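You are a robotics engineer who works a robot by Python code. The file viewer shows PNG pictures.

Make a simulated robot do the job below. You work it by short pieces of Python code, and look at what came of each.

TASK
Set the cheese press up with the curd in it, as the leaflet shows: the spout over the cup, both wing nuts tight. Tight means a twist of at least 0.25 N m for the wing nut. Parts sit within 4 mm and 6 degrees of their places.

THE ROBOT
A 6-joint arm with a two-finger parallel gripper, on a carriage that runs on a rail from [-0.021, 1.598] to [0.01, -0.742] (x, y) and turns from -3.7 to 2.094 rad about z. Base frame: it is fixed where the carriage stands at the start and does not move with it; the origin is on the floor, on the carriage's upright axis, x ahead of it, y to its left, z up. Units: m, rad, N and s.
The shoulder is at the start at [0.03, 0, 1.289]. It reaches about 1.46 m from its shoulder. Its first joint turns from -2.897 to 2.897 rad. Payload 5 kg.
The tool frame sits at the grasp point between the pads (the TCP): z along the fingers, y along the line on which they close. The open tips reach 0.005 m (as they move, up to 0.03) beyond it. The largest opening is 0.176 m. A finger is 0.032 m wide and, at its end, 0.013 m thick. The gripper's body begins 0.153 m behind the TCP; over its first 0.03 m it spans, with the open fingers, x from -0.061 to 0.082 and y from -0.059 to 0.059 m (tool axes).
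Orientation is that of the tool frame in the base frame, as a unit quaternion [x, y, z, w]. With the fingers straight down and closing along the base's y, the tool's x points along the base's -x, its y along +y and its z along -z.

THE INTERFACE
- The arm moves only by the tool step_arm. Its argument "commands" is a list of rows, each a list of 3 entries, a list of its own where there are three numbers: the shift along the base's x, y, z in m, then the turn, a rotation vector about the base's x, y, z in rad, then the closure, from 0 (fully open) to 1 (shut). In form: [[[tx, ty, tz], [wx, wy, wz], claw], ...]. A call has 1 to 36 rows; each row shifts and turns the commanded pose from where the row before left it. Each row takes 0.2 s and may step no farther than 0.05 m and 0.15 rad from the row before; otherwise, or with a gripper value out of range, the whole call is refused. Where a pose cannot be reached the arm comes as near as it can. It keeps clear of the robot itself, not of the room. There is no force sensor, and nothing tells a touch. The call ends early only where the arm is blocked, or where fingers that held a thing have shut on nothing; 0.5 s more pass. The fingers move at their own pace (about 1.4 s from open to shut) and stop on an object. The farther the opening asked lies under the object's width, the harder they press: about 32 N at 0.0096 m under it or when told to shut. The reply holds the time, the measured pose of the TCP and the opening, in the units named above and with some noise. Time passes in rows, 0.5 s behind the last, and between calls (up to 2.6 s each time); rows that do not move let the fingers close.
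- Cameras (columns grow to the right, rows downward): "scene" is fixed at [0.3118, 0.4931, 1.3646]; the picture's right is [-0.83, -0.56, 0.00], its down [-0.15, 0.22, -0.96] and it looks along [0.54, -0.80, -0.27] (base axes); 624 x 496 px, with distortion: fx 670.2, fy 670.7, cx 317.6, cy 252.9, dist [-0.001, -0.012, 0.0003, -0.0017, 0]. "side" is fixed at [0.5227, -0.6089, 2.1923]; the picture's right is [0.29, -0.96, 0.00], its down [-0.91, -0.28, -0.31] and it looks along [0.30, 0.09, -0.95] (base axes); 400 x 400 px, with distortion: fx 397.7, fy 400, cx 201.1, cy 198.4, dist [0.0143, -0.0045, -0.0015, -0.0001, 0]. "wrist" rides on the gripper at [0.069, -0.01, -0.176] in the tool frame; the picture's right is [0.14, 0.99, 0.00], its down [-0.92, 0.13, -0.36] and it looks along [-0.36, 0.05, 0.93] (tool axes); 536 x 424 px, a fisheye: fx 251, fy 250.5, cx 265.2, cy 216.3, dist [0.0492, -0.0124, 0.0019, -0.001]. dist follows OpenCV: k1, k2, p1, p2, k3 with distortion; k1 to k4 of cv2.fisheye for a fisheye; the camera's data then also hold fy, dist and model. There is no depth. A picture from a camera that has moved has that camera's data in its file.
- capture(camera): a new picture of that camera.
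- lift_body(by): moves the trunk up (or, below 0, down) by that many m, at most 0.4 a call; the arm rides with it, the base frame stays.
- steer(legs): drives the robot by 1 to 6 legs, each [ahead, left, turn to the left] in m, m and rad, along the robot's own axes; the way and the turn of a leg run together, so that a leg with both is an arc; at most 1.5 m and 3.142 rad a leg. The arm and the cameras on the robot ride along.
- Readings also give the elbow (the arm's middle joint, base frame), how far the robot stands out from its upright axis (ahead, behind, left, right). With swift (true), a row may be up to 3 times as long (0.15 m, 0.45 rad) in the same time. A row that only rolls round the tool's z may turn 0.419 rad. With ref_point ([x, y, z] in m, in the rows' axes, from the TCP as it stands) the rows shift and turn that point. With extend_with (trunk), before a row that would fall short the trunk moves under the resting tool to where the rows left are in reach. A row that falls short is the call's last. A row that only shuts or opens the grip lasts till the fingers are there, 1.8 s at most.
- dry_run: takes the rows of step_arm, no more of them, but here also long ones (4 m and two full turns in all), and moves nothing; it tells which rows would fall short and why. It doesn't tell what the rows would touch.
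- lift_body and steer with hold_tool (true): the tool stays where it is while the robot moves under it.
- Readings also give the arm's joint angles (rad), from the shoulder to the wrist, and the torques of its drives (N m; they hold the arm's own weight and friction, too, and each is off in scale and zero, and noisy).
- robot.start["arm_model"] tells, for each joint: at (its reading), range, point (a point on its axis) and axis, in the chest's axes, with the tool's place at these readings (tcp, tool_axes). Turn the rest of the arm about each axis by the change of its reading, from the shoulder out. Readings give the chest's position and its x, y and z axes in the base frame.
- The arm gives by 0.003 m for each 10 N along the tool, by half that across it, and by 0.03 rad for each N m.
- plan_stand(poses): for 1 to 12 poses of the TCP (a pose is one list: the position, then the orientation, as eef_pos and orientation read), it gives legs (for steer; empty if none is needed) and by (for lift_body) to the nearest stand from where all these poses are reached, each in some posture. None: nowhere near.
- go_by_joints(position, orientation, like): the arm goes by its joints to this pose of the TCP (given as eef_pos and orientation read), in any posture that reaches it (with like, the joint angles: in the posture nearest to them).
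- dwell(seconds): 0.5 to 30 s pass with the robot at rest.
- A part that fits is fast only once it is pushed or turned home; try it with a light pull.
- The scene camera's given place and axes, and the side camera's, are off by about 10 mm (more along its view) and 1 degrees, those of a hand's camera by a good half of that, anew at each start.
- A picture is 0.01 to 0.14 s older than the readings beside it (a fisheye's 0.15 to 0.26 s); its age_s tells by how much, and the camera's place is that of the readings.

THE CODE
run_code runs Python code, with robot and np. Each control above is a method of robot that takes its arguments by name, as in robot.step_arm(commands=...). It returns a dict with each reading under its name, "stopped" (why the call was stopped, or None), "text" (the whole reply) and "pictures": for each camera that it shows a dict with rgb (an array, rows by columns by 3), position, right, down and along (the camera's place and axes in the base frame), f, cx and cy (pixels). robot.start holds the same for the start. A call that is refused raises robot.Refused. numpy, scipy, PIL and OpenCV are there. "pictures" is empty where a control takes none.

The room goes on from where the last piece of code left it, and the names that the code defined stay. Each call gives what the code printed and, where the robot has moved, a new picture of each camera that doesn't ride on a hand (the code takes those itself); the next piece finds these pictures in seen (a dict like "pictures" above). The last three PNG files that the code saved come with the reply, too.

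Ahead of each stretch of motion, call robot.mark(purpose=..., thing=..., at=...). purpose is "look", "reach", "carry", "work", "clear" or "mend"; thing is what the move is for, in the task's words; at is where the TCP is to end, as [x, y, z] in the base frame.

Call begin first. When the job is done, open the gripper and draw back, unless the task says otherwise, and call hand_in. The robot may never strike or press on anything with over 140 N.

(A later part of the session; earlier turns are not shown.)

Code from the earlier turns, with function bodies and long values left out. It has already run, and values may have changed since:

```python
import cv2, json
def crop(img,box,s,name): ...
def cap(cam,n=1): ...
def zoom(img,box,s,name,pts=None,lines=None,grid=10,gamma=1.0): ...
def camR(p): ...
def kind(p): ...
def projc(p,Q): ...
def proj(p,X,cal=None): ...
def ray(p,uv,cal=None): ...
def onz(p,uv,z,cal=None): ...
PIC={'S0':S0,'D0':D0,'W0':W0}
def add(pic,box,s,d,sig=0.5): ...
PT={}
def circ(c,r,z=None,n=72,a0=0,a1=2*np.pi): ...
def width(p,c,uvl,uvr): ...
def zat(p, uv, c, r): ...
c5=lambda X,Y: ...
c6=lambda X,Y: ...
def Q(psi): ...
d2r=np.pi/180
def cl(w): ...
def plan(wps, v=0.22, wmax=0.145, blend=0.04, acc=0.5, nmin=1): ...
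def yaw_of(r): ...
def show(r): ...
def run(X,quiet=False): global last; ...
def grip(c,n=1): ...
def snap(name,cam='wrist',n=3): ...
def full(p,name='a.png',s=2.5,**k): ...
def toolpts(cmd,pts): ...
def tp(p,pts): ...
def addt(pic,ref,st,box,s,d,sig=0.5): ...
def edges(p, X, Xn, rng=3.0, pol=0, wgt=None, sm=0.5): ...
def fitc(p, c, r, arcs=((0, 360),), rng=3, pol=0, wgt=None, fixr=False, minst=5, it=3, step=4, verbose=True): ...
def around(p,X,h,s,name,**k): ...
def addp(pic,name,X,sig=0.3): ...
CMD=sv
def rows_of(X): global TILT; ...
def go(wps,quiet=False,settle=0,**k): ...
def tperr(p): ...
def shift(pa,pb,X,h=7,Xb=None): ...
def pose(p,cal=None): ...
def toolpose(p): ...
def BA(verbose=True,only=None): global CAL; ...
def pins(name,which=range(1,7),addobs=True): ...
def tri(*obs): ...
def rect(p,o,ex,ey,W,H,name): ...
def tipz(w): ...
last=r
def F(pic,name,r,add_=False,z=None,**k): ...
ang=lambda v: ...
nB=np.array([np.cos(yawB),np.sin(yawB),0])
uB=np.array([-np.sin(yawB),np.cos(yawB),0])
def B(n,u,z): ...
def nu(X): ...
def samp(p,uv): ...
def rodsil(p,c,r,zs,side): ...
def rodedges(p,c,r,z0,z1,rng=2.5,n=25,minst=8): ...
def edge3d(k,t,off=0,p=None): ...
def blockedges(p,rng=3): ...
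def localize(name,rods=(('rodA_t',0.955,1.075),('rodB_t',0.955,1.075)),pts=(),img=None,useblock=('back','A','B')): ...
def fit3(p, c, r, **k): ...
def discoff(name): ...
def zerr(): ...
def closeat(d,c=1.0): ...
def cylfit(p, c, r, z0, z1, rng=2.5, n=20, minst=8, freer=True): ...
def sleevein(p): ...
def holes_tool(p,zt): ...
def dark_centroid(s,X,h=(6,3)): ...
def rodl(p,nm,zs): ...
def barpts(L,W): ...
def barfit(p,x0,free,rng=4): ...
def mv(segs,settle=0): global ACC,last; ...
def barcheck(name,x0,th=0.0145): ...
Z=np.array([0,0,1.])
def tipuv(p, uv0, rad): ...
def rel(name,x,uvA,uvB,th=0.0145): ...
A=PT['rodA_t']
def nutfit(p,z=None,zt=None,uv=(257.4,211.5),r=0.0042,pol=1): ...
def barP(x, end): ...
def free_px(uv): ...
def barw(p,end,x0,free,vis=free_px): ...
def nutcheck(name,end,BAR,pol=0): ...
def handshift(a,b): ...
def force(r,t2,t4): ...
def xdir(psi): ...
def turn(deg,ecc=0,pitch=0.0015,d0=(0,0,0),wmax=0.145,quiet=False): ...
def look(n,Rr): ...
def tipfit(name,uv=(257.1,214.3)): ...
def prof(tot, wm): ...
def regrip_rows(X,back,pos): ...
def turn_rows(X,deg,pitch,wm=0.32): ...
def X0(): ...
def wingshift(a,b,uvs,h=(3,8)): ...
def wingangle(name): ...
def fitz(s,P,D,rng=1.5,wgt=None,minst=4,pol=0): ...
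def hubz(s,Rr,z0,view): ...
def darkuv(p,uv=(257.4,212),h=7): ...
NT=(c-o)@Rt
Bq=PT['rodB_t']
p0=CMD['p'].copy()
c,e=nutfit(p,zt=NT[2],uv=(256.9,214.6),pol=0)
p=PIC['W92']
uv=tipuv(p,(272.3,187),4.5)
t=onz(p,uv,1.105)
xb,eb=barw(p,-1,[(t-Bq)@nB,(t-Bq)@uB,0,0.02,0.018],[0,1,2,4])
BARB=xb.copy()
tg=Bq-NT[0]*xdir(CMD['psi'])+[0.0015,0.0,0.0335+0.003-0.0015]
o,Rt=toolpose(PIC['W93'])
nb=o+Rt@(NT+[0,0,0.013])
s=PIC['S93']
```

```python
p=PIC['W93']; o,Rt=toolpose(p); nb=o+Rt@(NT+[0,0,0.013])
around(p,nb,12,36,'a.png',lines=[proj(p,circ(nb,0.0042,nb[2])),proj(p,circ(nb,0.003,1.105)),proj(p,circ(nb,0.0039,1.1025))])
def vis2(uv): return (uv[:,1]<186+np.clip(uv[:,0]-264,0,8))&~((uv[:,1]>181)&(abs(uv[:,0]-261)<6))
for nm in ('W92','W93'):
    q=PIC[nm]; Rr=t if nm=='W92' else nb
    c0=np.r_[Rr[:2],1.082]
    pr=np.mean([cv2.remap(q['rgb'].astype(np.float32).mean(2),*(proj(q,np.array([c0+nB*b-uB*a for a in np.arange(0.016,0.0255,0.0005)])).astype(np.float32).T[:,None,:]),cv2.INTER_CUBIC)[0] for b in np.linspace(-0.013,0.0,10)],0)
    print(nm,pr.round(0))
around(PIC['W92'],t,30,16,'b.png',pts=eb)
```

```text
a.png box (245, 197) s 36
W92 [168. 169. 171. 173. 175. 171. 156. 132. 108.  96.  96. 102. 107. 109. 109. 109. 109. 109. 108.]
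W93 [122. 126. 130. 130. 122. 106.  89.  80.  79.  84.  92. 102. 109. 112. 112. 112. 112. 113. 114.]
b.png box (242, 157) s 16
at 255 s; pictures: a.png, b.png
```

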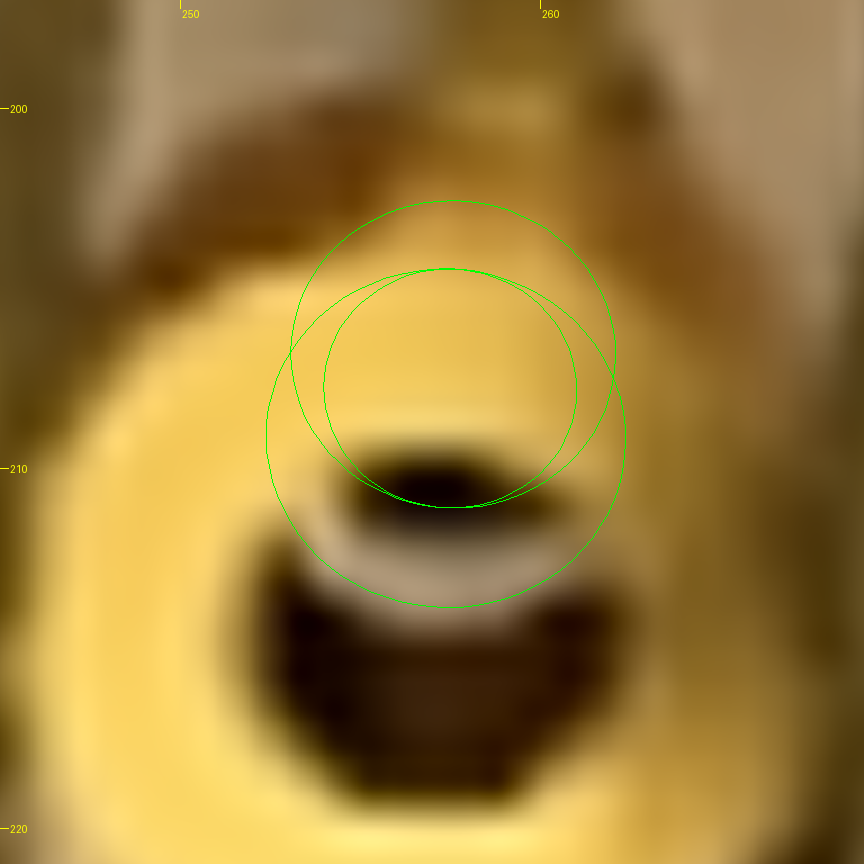

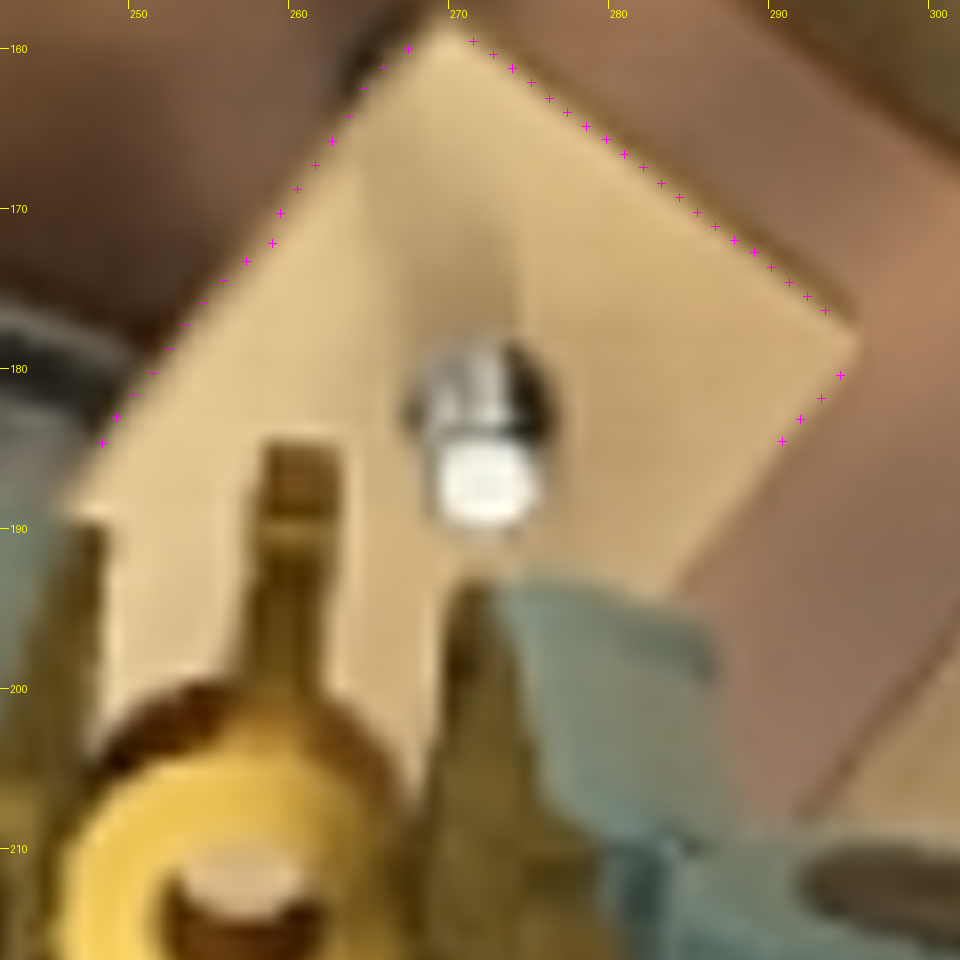

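```python
p0=CMD['p']+[-0.0002,0.0007,0]
go([(p0-Z*0.0015,None,None),(p0-Z*0.0085,None,None)],v=0.02,blend=0.001); force(last,-72.8,-17.4)
if last['joint torques'][1]<-69 and zerr()<0.0036:
    go([([p0[0],p0[1],1.1178],None,None)],v=0.025); force(last,-73.2,-17.4)
look(94,Bq)
e=hubz(PIC['S94'],Bq,1.087,125)
```

```text
t 255.6 cmd [ 0.8671 -0.2906  1.1317] 103.0 err mm [-0.8 -1.   2.5] mrad [-1.2 -1.6  1.3] w 0.0179 q [-0.405, 0.798, 0.0, 1.408, 0.0, 0.934, -1.389] tau [-0.91, -72.1, 1.43, -17.25, 0.02, -0.07, 0.0] chest [0.0092, -0.6477, 1.2885] 
push N: radial 0.2 tang 0.1/-0.6 down 0.7  xy [ 0.3 -0.2]  twist 0.0  q7 -1.389
t 256.6 cmd [ 0.8671 -0.2906  1.1178] 103.0 err mm [-0.2  0.3  2.9] mrad [-2.8 -0.3  1.3] w 0.0179 q [-0.405, 0.81, 0.0, 1.419, -0.002, 0.913, -1.388] tau [-1.57, -70.61, 1.76, -18.23, -0.09, -0.57, 0.03] chest [0.009, -0.6477, 1.2886] 
push N: radial 1.5 tang -0.3/0.1 down 2.9  xy [1.5 0.5]  twist 0.03  q7 -1.388
tcp [ 0.8656 -0.2923  1.1219] off mm [-1.56 -1.66  4.1 ] mrad [ 0.1  0.  -1.8]
b.png box (266, 217) s 16
base shift px [(array([-0.09,  0.01], dtype=float32), 0.998), (array([-0.04, -0.08], dtype=float32), 0.987)]
hub bottom, top [1.0885  1.10047]
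at 257 s; pictures: scene, side, a.png, b.png
```

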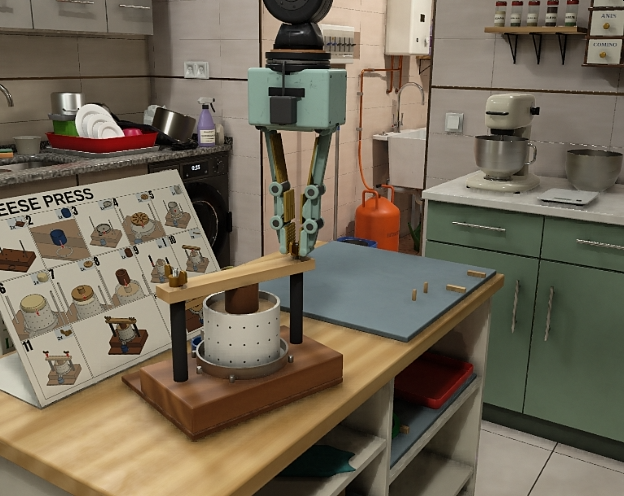

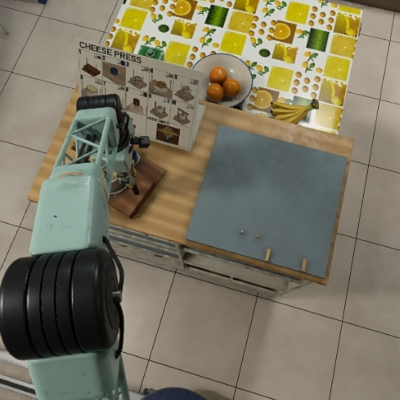

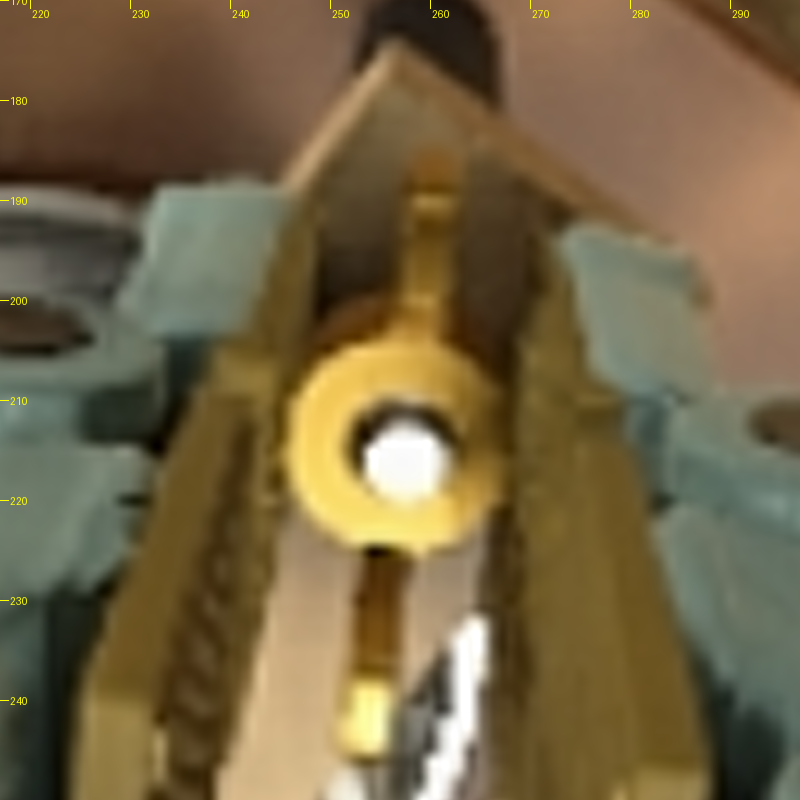

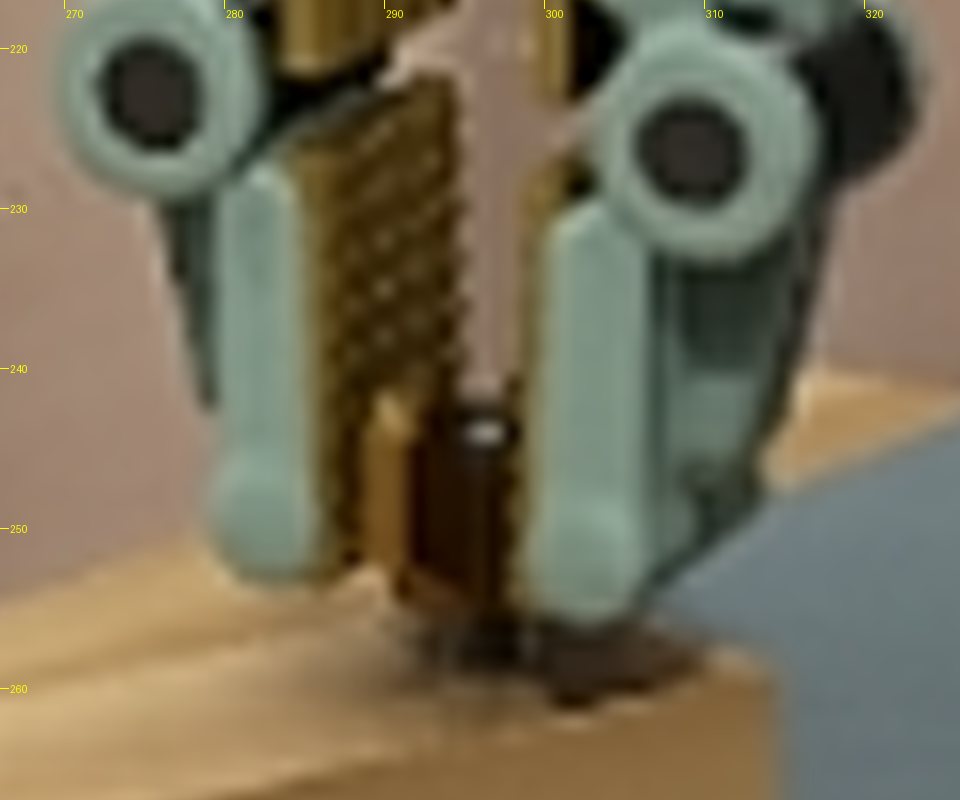

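```python
go([(CMD['p']+[-0.0009,-0.0003,0],None,None),(CMD['p']+[-0.0009,-0.0003,-0.001],None,None)],v=0.006,blend=0.0003); force(last,-73.2,-17.4)
look(95,Bq)
for nm,uv in (('W66',(257.2,214)),('W67',(257.2,214)),('W94',(257.6,216.2)),('W95',(257,216.6))): print(nm,tipuv(PIC[nm],uv,5))
print(shift(PIC['S94'],PIC['S95'],CMD['p']+[-0.025,0.01,0.012],8))
```

```text
t 257.2 cmd [ 0.8662 -0.2909  1.1168] 103.0 err mm [0.7 0.6 3.9] mrad [-1.2 -1.6  1.3] w 0.0179 q [-0.405, 0.81, 0.0, 1.419, -0.002, 0.913, -1.388] tau [-1.25, -66.6, 1.53, -15.38, 0.04, -0.26, -0.03] chest [0.0089, -0.6477, 1.2886] 
push N: radial 0.7 tang 0.1/-0.2 down 6.7  xy [0.7 0.2]  twist -0.03  q7 -1.388
tcp [ 0.8655 -0.2923  1.1219] off mm [-0.68 -1.36  5.14] mrad [ 0.6  0.1 -1.8]
b.png box (266, 217) s 16
base shift px [(array([-0.05, -0.03], dtype=float32), 0.999), (array([-0.1 , -0.08], dtype=float32), 0.986)]
W66 [256.93094023 213.32039602]
W67 [257.07724812 214.45175099]
W94 [257.37410856 216.1264197 ]
W95 [256.75871662 217.12178536]
(array([0.26, 0.57], dtype=float32), 0.983)
at 257 s; pictures: scene, side, a.png, b.png
```

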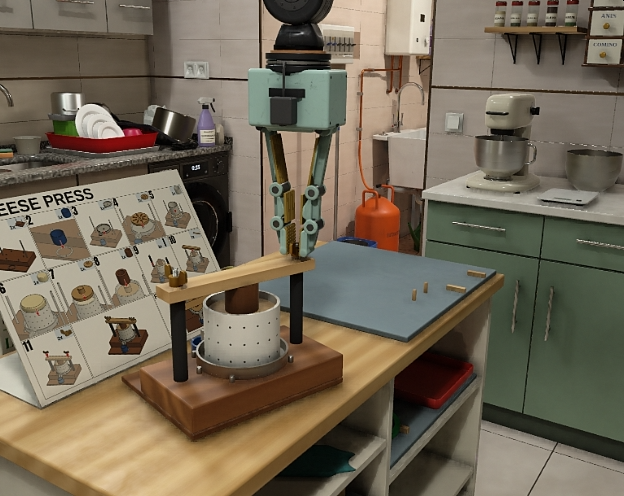

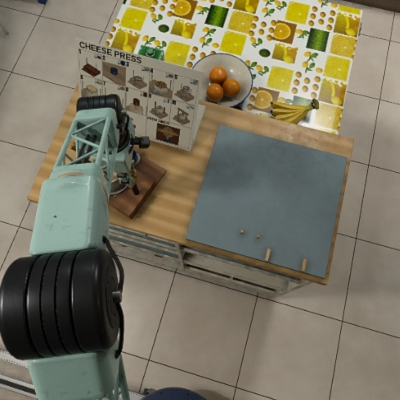

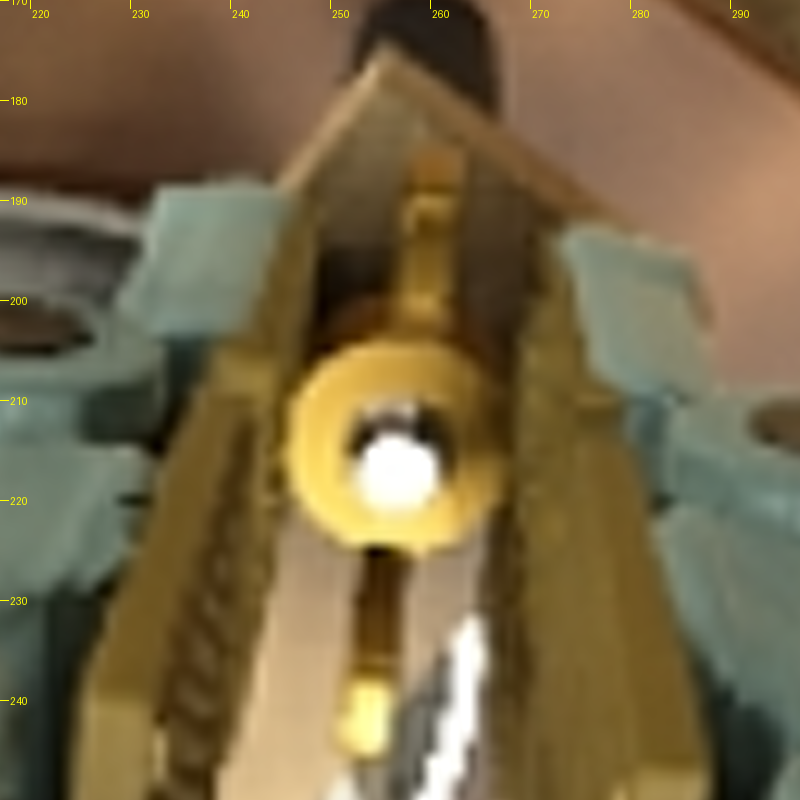

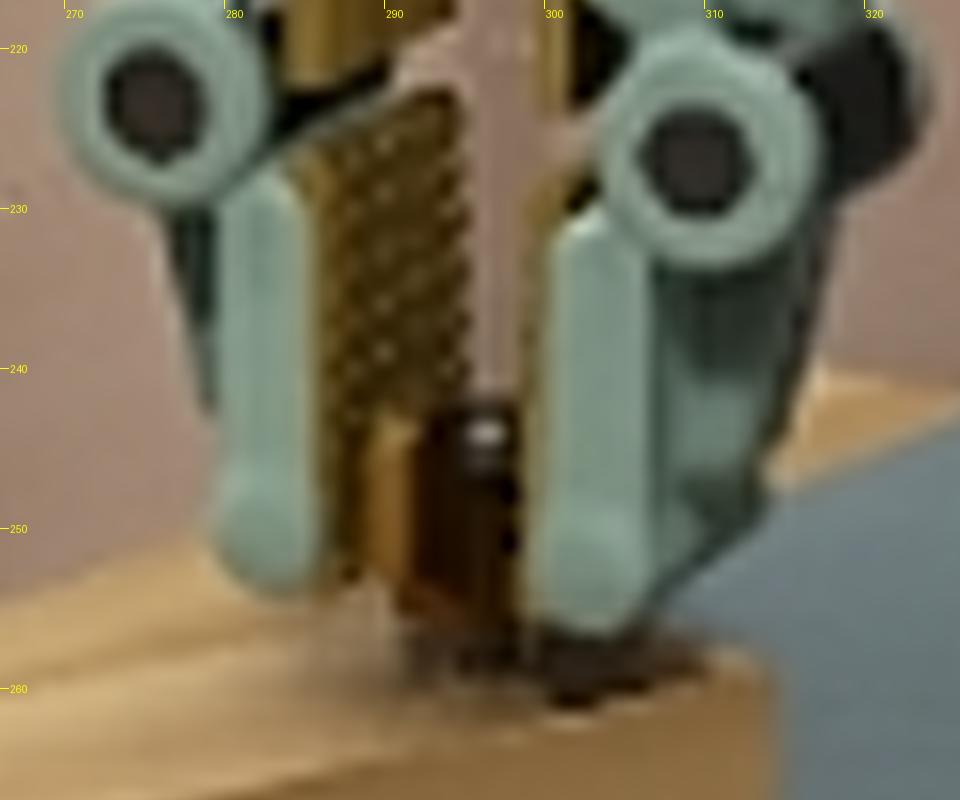

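```python
robot.mark(purpose='work',thing='wing nut',at=[round(Bq[0],4),round(Bq[1],4),1.117])
turn(246,ecc=NT[0],pitch=0.0003); F=force(last,-73.2,-17.4)
look(96,Bq); print(tipuv(PIC['W96'],(256.8,217.4),5), wingangle('W96'))
AXB=(CMD['p']+NT[0]*xdir(CMD['psi'])-F/7000)[:2]; print(AXB)
```

```text
t 263.6 cmd [ 0.8669 -0.2889  1.1166] -143.0 err mm [-0.2 -0.3  1.9] mrad [-3.2 -3.2 -0.4] w 0.0179 q [-0.408, 0.812, 0.0, 1.415, -0.003, 0.915, 2.906] tau [-3.38, -71.0, 1.81, -15.84, 1.0, 0.6, -0.09] chest [0.0092, -0.6478, 1.2886] 
push N: radial -1.6 tang 3.4/1.8 down 1.9  xy [-2.5  1.7]  twist -0.09  q7 2.906
tcp [ 0.8674 -0.29    1.1188] off mm [ 0.44 -1.06  2.21] mrad [-3.  -3.   0.7]
b.png box (266, 217) s 16
base shift px [(array([-0.05, -0.01], dtype=float32), 0.999), (array([-0.11, -0.09], dtype=float32), 0.992)]
[257.38396638 217.17122155] 259.84803066037426
[ 0.86628688 -0.28992252]
at 264 s; pictures: scene, side, a.png, b.png
```

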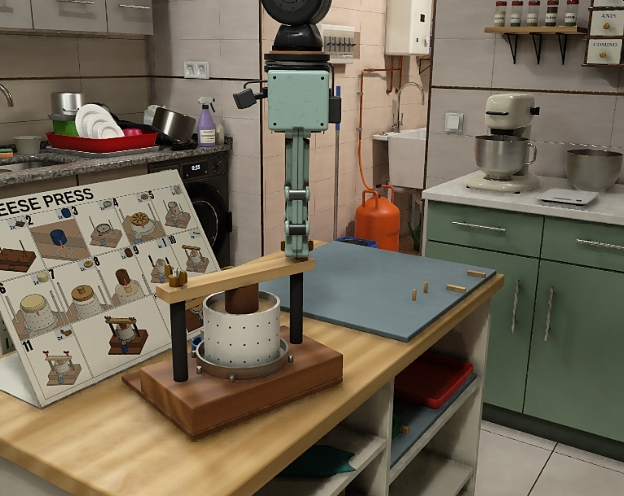

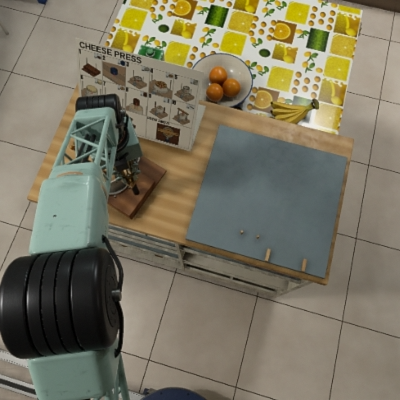

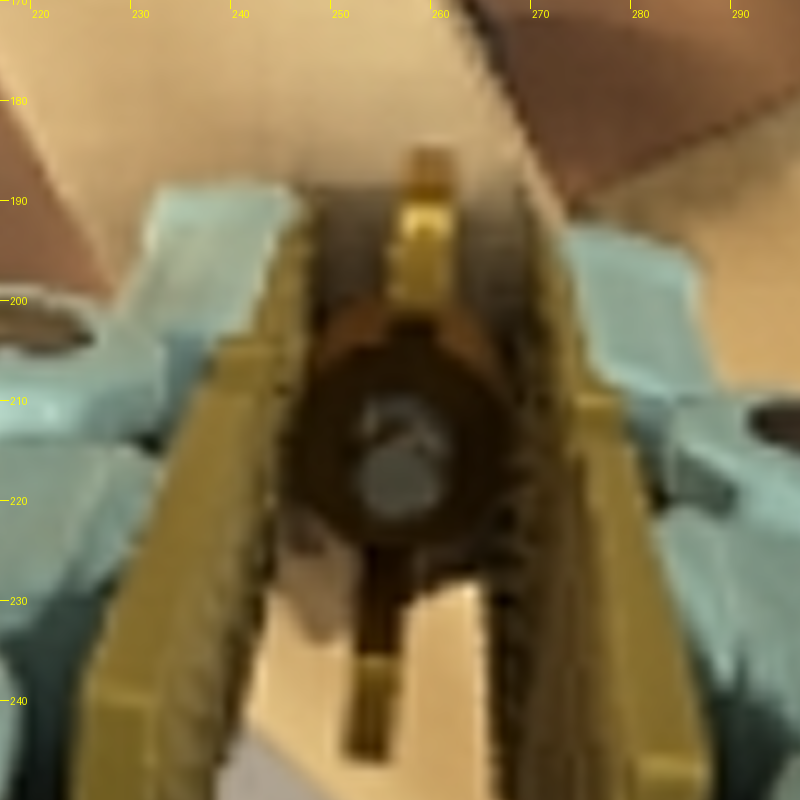

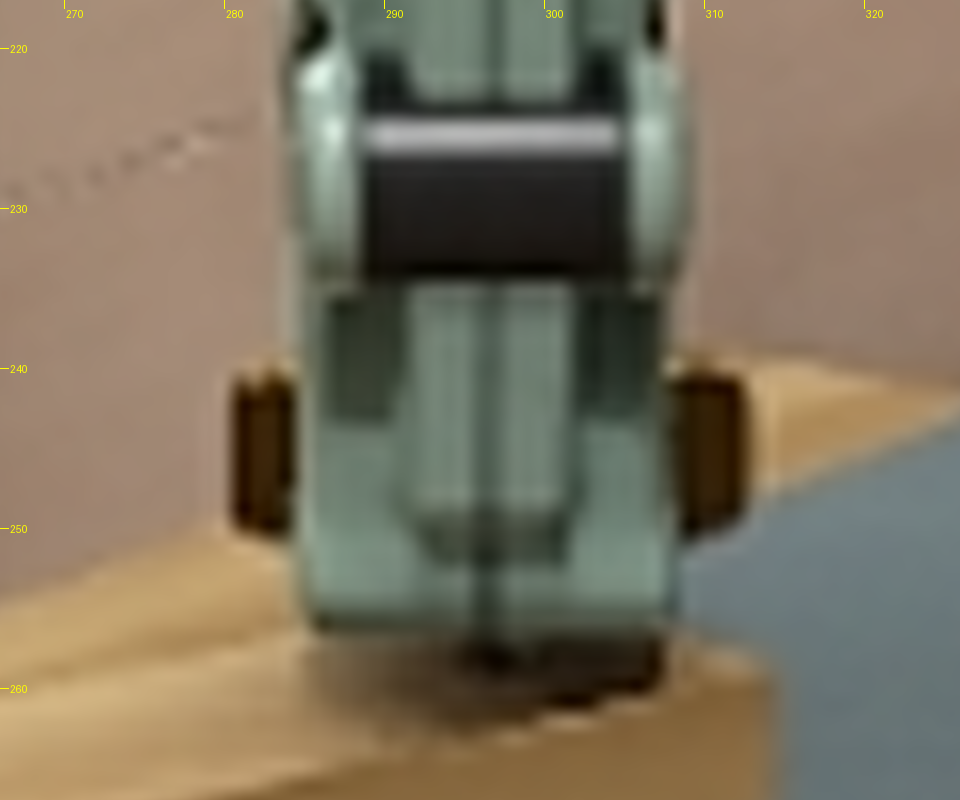

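```python
def wingv(n):
    g=PIC['S%d'%n]['rgb'].astype(float)[...,2]; out=[]
    for c0 in (281,310):
        pr=g[236:256,c0:c0+2].mean(1); w=np.clip((70-pr)/50,0,1); out.append(236+(w*np.arange(20)).sum()/w.sum())
    return np.round(out,2)
n=96; print(wingv(n)); AXB=np.array([0.8662,-0.2899])
for k in range(5):
    X=regrip_rows(X0(),180,np.r_[AXB,1.1185-0.000625*k]); X=turn_rows(X,180,0.0015)
    run(np.array(X)); force(last,-73.2,-17.4); n+=1
    look(n,Bq); wa=wingangle('W%d'%n); print('wing col',wa,'wing v',wingv(n))
    if last['joint torques'][6]>0.15 or abs(wa-259.7)>2.5 or (k==0 and (wingv(n)-wingv(96)).mean()<0.15): print('halt'); break
print(k,n)
```

```text
[245.72 245.24]
t 270.7 cmd [ 0.8662 -0.2899  1.1178] -143.0 err mm [-1.7 -0.5  2.6] mrad [-2.5  1.3 -2.9] w 0.0179 q [-0.405, 0.81, 0.0, 1.417, 0.0, 0.916, 2.906] tau [-2.65, -72.35, 1.48, -18.15, -0.11, -1.44, 0.09] chest [0.0091, -0.6477, 1.2886] 
push N: radial 3.9 tang -0.4/1.1 down 1.6  xy [3.4 1.9]  twist 0.09  q7 2.906
tcp [ 0.8659 -0.2906  1.1199] off mm [-0.29 -0.68  2.15] mrad [ 0.7  2.8 -4.4]
b.png box (266, 217) s 16
base shift px [(array([-0.06, -0.  ], dtype=float32), 0.999), (array([-0.05, -0.07], dtype=float32), 0.992)]
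wing col 259.79215661432323 wing v [245.88 245.46]
t 277.7 cmd [ 0.8662 -0.2899  1.1171] -143.0 err mm [-0.6 -0.3  3.1] mrad [-3.2 -3.2 -2.9] w 0.0179 q [-0.407, 0.81, 0.0, 1.419, -0.003, 0.913, 2.909] tau [-1.57, -69.07, 1.62, -15.23, -0.01, 0.15, 0.03] chest [0.0091, -0.6477, 1.2886] 
push N: radial -0.4 tang -0.0/0.1 down 4.0  xy [-0.4 -0.1]  twist 0.03  q7 2.909
tcp [ 0.867  -0.2896  1.1199] off mm [0.82 0.33 2.79] mrad [-2.5 -2.2 -3.5]
b.png box (266, 217) s 16
base shift px [(array([-0.04, -0.01], dtype=float32), 0.999), (array([-0.04, -0.08], dtype=float32), 0.992)]
wing col 259.85580743065447 wing v [246.37 245.68]
t 284.4 cmd [ 0.8662 -0.2899  1.1165] -143.0 err mm [ 0.  -0.9  2.3] mrad [-3.8 -1.3 -2.9] w 0.0179 q [-0.407, 0.81, 0.0, 1.419, -0.003, 0.915, 2.909] tau [-1.06, -71.19, 2.02, -16.92, 0.46, 0.12, -0.17] chest [0.0092, -0.6476, 1.2886] 
push N: radial -0.3 tang 1.6/-0.4 down 1.9  xy [-0.5  0.4]  twist -0.17  q7 2.909
tcp [ 0.8658 -0.29    1.1193] off mm [-0.37 -0.13  2.8 ] mrad [-2.7  1.3 -3.1]
b.png box (266, 217) s 16
base shift px [(array([-0.03, -0.01], dtype=float32), 0.999), (array([-0.04, -0.08], dtype=float32), 0.992)]
wing col 259.9076724056497 wing v [246.83 246.3 ]
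t 291.6 cmd [ 0.8662 -0.2899  1.1159] -143.0 err mm [-1.3 -0.1  2.9] mrad [ 1.9  0.6 -2.9] w 0.0179 q [-0.407, 0.81, 0.0, 1.421, 0.0, 0.909, 2.906] tau [-1.01, -71.75, 1.3, -16.65, 0.01, -0.09, -0.17] chest [0.0092, -0.6476, 1.2886] 
push N: radial 0.2 tang 0.0/-0.5 down 1.5  xy [ 0.3 -0.1]  twist -0.17  q7 2.906
tcp [ 0.8662 -0.2909  1.1201] off mm [-0.01 -0.98  4.2 ] mrad [ 2.  -2.6 -3.8]
b.png box (266, 217) s 16
base shift px [(array([-0.04, -0.02], dtype=float32), 0.999), (array([-0.02, -0.04], dtype=float32), 0.994)]
wing col 259.88811646705244 wing v [247.06 246.53]
t 298.5 cmd [ 0.8662 -0.2899  1.1152] -143.0 err mm [-1.5  0.1  1.3] mrad [-1.9 -0.6 -6.7] w 0.0179 q [-0.407, 0.812, 0.0, 1.421, -0.002, 0.908, 2.911] tau [-1.37, -71.25, 1.58, -16.85, -0.14, 0.22, -0.05] chest [0.0092, -0.6477, 1.2886] 
push N: radial -0.6 tang -0.5/-0.1 down 1.8  xy [-0.4 -0.5]  twist -0.05  q7 2.911
tcp [ 0.8662 -0.291   1.1174] off mm [-0.01 -1.06  2.17] mrad [-1.2 -0.8 -7.4]
b.png box (266, 217) s 16
base shift px [(array([-0.02,  0.01], dtype=float32), 0.999), (array([ 0.04, -0.03], dtype=float32), 0.995)]
wing col 259.97938421959867 wing v [247.49 247.37]
4 101
at 298 s; pictures: scene, side, a.png, b.png
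```

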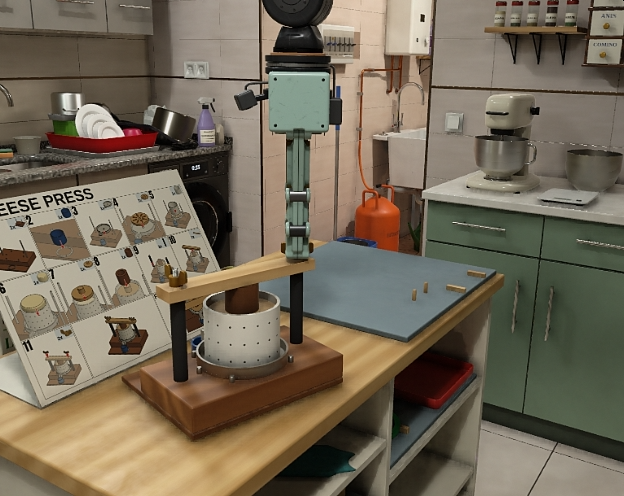

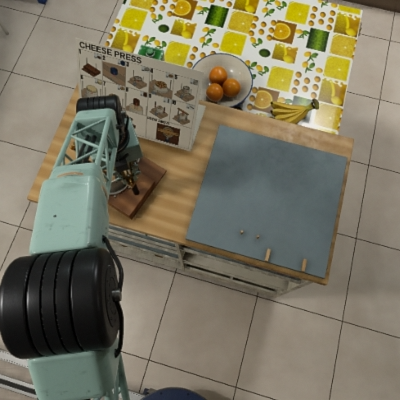

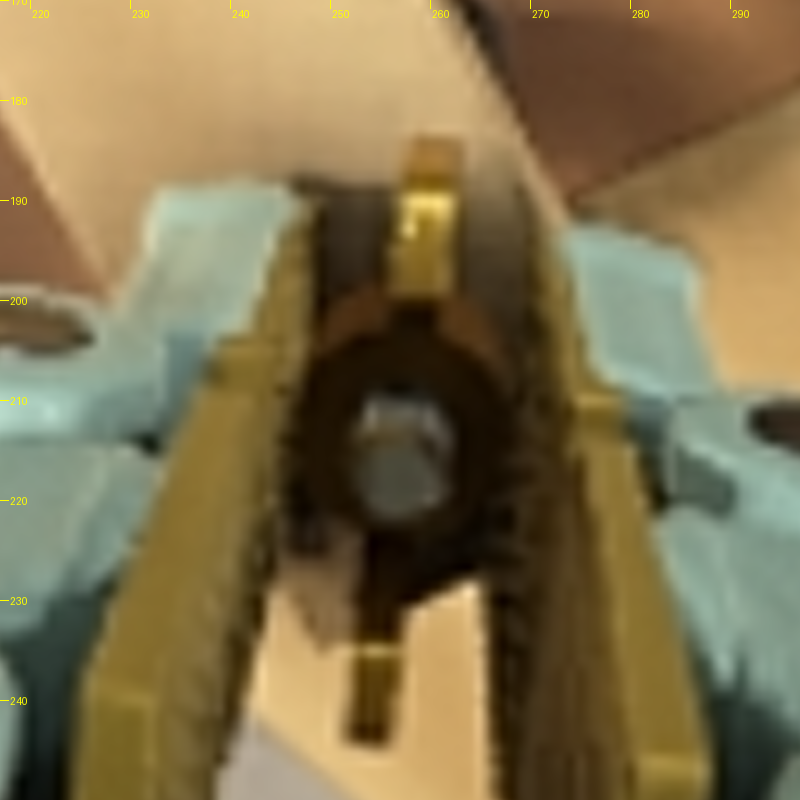

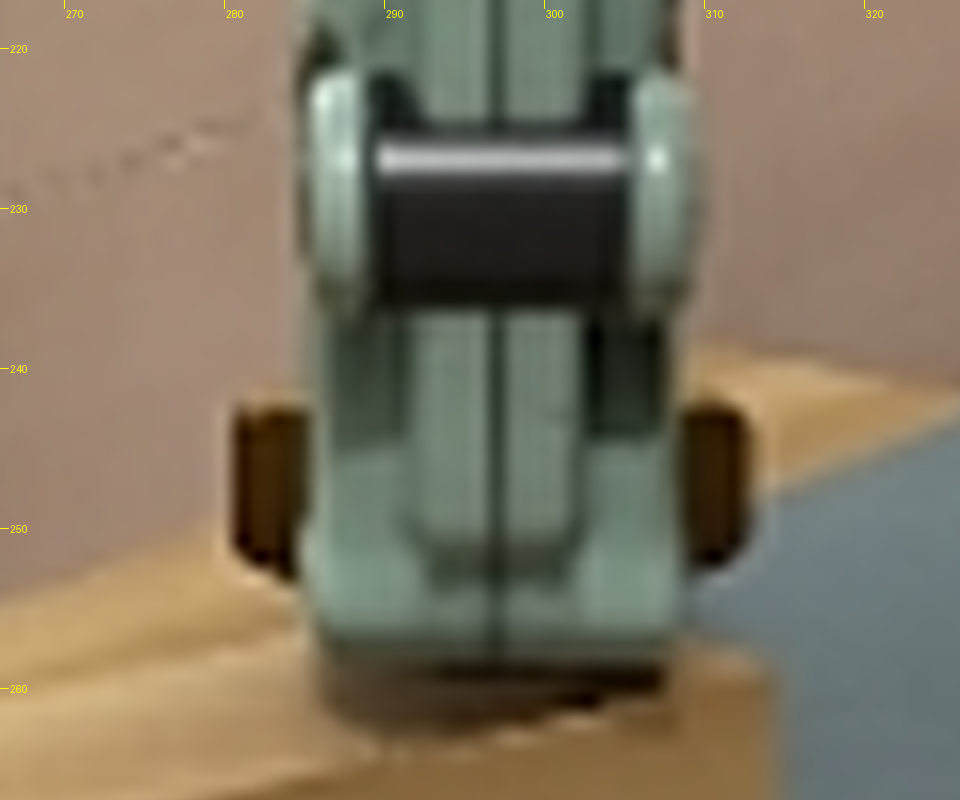

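```python
def wingedge(s,Rr,angd,zh):
    w=np.array([np.cos(angd*d2r),np.sin(angd*d2r),0]); nrm=np.array([-w[1],w[0],0]); out=[];E=[]
    if nrm@(pose(s)[0]-Rr)<0: nrm=-nrm
    for sd in (-1,1):
        rs=np.linspace(0.0185,0.0215,8); P=np.array([np.r_[Rr[:2],zh+0.0035+(r-0.009)*0.33]+sd*w*r+nrm*0.002 for r in rs])
        dz,e=fitz(s,P,(sd*w+Z*0.33)*1e-4,rng=2.0,wgt=np.array([0,0,1.]),minst=2); out.append(dz*1000); E.append(e)
    return np.round(out,2),np.concatenate(E)
for nm,tot in (('S70',510),('S71',690),('S72',870),('S73',1050),('S74',1230),('S75',1230),('S78',1410)):
    print(nm,wingedge(PIC[nm],A,46,1.082+(1440-tot)/360*0.00125)[0])
for k in range(6):
    tot=246+180*k; r_,e=wingedge(PIC['S%d'%(96+k)],Bq,37,1.082+(1440-tot)/360*0.00125); print(96+k,r_)
around(PIC['S101'],np.r_[Bq[:2],1.095],(22,16),24,'c.png',pts=e)
```

```text
S70 [0.4  2.73]
S71 [0.58 3.46]
S72 [ 0.73 -2.12]
S73 [ 0.72 -1.48]
S74 [0.71 1.34]
S75 [0.54 0.27]
S78 [0.43 0.52]
96 [0.91 3.56]
97 [ 0.63 -2.78]
98 [ 0.94 -2.81]
99 [ 0.8  -2.78]
100 [ 0.84 -2.74]
101 [ 0.59 -2.76]
c.png box (274, 233) s 24
at 298 s; pictures: c.png
```

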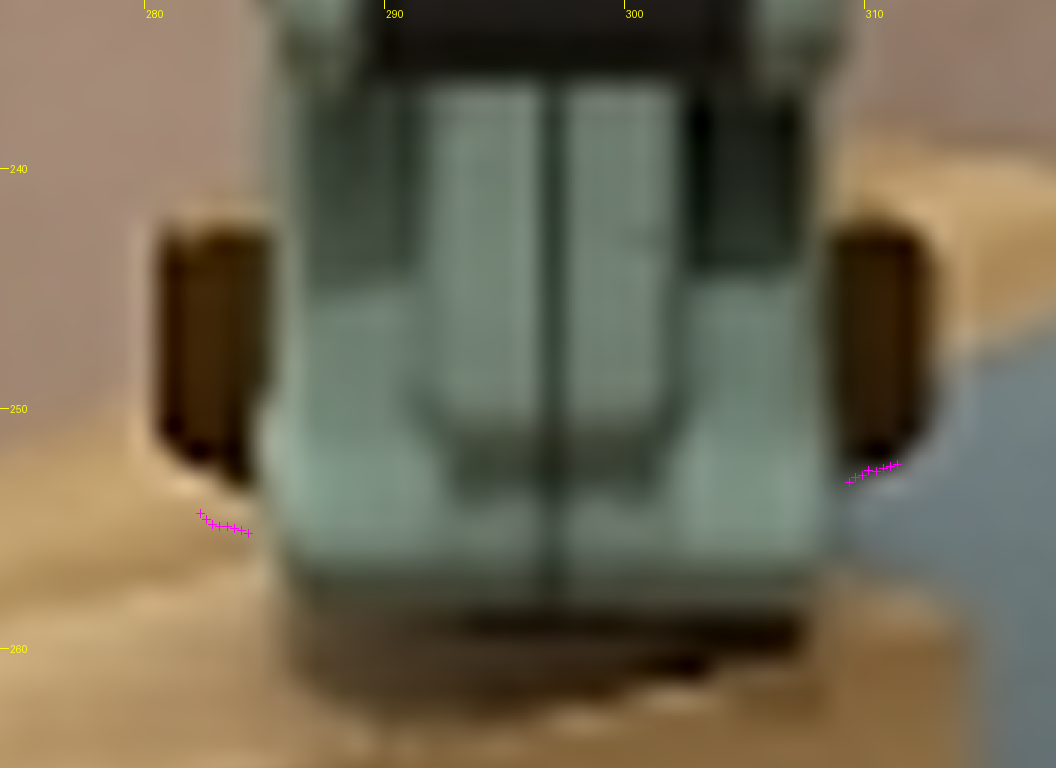

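```python
ok=True
for k,deg in ((5,180),(6,100)):
    X=regrip_rows(X0(),180,np.r_[AXB,1.1185-0.000625*k]); X=turn_rows(X,deg,0.0014)
    run(np.array(X)); force(last,-73.2,-17.4); n+=1
    look(n,Bq); wa=wingangle('W%d'%n); print('wing col',wa)
    if last['joint torques'][6]>0.15 or abs(wa-260)>2.5: print('halt'); ok=False; break
if ok:
    turn(35,pitch=0.0008); force(last,-73.2,-17.4); n+=1; look(n,Bq); print(wingangle('W%d'%n))
print(k,n)
```

```text
t 305.4 cmd [ 0.8662 -0.2899  1.1147] -143.0 err mm [-1.2  0.   1.2] mrad [ 1.9 -5.7 -4.8] w 0.0179 q [-0.407, 0.81, 0.0, 1.429, 0.0, 0.895, 2.908] tau [-2.85, -70.57, 1.79, -16.41, 0.33, 0.18, -0.17] chest [0.0091, -0.6478, 1.2886] 
push N: radial -0.5 tang 1.1/1.3 down 2.5  xy [-0.9  0.9]  twist -0.17  q7 2.908
tcp [ 0.8656 -0.2886  1.1166] off mm [-0.55  1.26  1.92] mrad [ 3.  -7.2 -4.9]
b.png box (266, 217) s 16
base shift px [(array([-0.01,  0.01], dtype=float32), 0.999), (array([ 0.07, -0.03], dtype=float32), 0.995)]
wing col 260.0590137204267
t 311.5 cmd [ 0.8662 -0.2899  1.1144] -63.0 err mm [-1.9  0.5  2.1] mrad [-1.  -1.7 -6. ] w 0.0179 q [-0.407, 0.812, 0.0, 1.422, -0.002, 0.906, 1.515] tau [-0.68, -68.49, 1.6, -15.57, -0.04, 0.38, -0.07] chest [0.0091, -0.6477, 1.2886] 
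push N: radial -1.0 tang -0.1/-0.8 down 4.5  xy [-0.8 -0.8]  twist -0.07  q7 1.515
tcp [ 0.8664 -0.2893  1.1164] off mm [0.16 0.65 2.  ] mrad [-1.3 -2.2 -4.6]
b.png box (266, 217) s 16
base shift px [(array([-0.01,  0.01], dtype=float32), 0.999), (array([ 0.07, -0.04], dtype=float32), 0.991)]
wing col 260.0414724682321
t 312.9 cmd [ 0.8662 -0.2899  1.1143] -98.0 err mm [-1.8  0.5  1.9] mrad [-1.3  1.5 -7.6] w 0.0176 q [-0.407, 0.813, 0.0, 1.419, -0.002, 0.911, 2.128] tau [-1.12, -71.64, 1.56, -16.25, 0.08, 0.02, -0.17] chest [0.0092, -0.6477, 1.2885] 
push N: radial -0.1 tang 0.3/-0.4 down 1.5  xy [-0.  -0.1]  twist -0.17  q7 2.128
tcp [ 0.8657 -0.2884  1.1155] off mm [-0.54  1.49  1.23] mrad [-1.6 -0.1 -6.5]
b.png box (266, 217) s 16
base shift px [(array([-0.03,  0.01], dtype=float32), 0.999), (array([ 0.12, -0.05], dtype=float32), 0.988)]
255.95878994805994
6 104
at 313 s; pictures: scene, side, a.png, b.png
```

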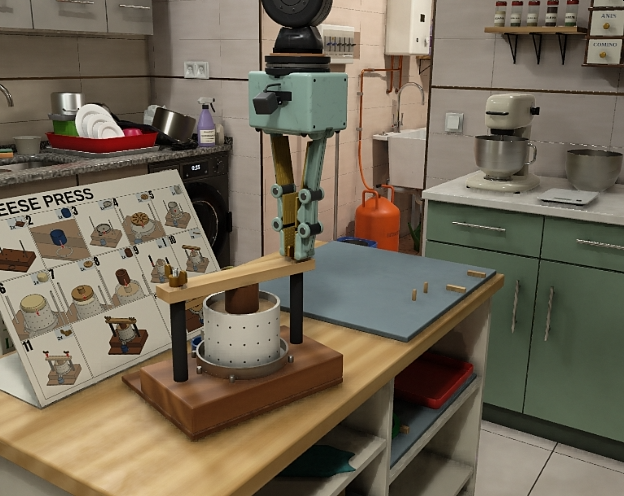

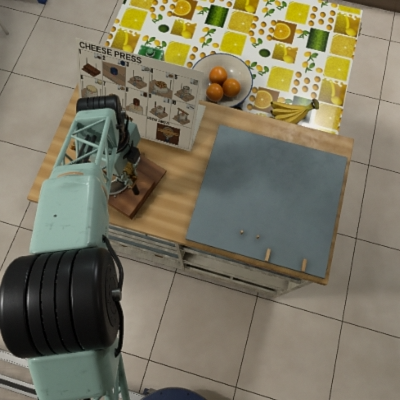

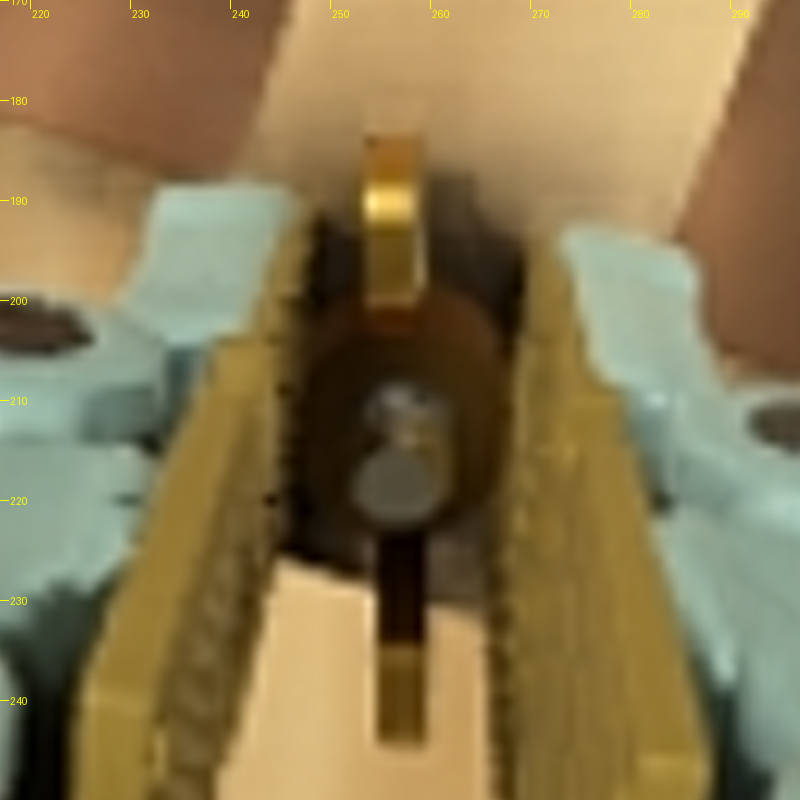

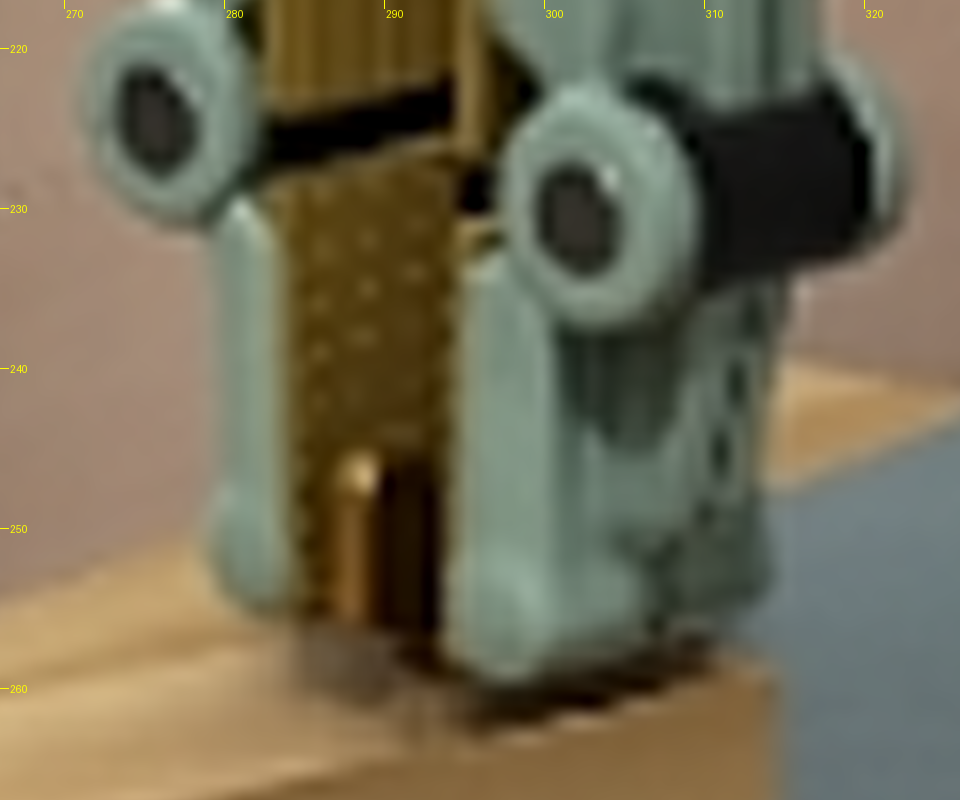

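```python
for a in (22,8):
    turn(a,pitch=0); force(last,-73.2,-17.4); n+=1; look(n,Bq); print(wingangle('W%d'%n))
    if last['joint torques'][6]>0.36: break
print(n)
```

```text
t 313.8 cmd [ 0.8662 -0.2899  1.1143] -120.0 err mm [-1.7  0.4  1.8] mrad [-2.7  0.7  4.5] w 0.0169 q [-0.407, 0.813, 0.0, 1.419, -0.002, 0.911, 2.499] tau [-3.03, -71.33, 1.06, -16.21, 0.96, 0.1, 0.32] chest [0.0092, -0.6478, 1.2886] 
push N: radial -0.3 tang 3.3/1.5 down 1.8  xy [-1.2  2.1]  twist 0.32  q7 2.499
tcp [ 0.8657 -0.2893  1.1181] off mm [-0.48  0.57  3.83] mrad [-3.   0.7  5.8]
b.png box (266, 217) s 16
base shift px [(array([-0.01,  0.  ], dtype=float32), 1.0), (array([ 0.11, -0.03], dtype=float32), 0.99)]
250.08272186745168
t 314.3 cmd [ 0.8662 -0.2899  1.1143] -128.0 err mm [-1.7  0.4  1.8] mrad [-2.7  0.9 10.8] w 0.0169 q [-0.407, 0.813, 0.0, 1.419, -0.002, 0.911, 2.635] tau [-1.79, -72.2, 0.81, -16.42, 0.6, -0.01, 0.45] chest [0.0092, -0.6477, 1.2886] 
push N: radial 0.0 tang 2.1/0.3 down 1.0  xy [-0.4  1.1]  twist 0.45  q7 2.635
tcp [ 0.8661 -0.29    1.1168] off mm [-0.07 -0.1   2.48] mrad [-2.7 -0.1  8.4]
b.png box (266, 217) s 16
base shift px [(array([-0.  ,  0.01], dtype=float32), 0.999), (array([ 0.11, -0.02], dtype=float32), 0.99)]
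249.92982752284948
106
at 314 s; pictures: scene, side, a.png, b.png
```

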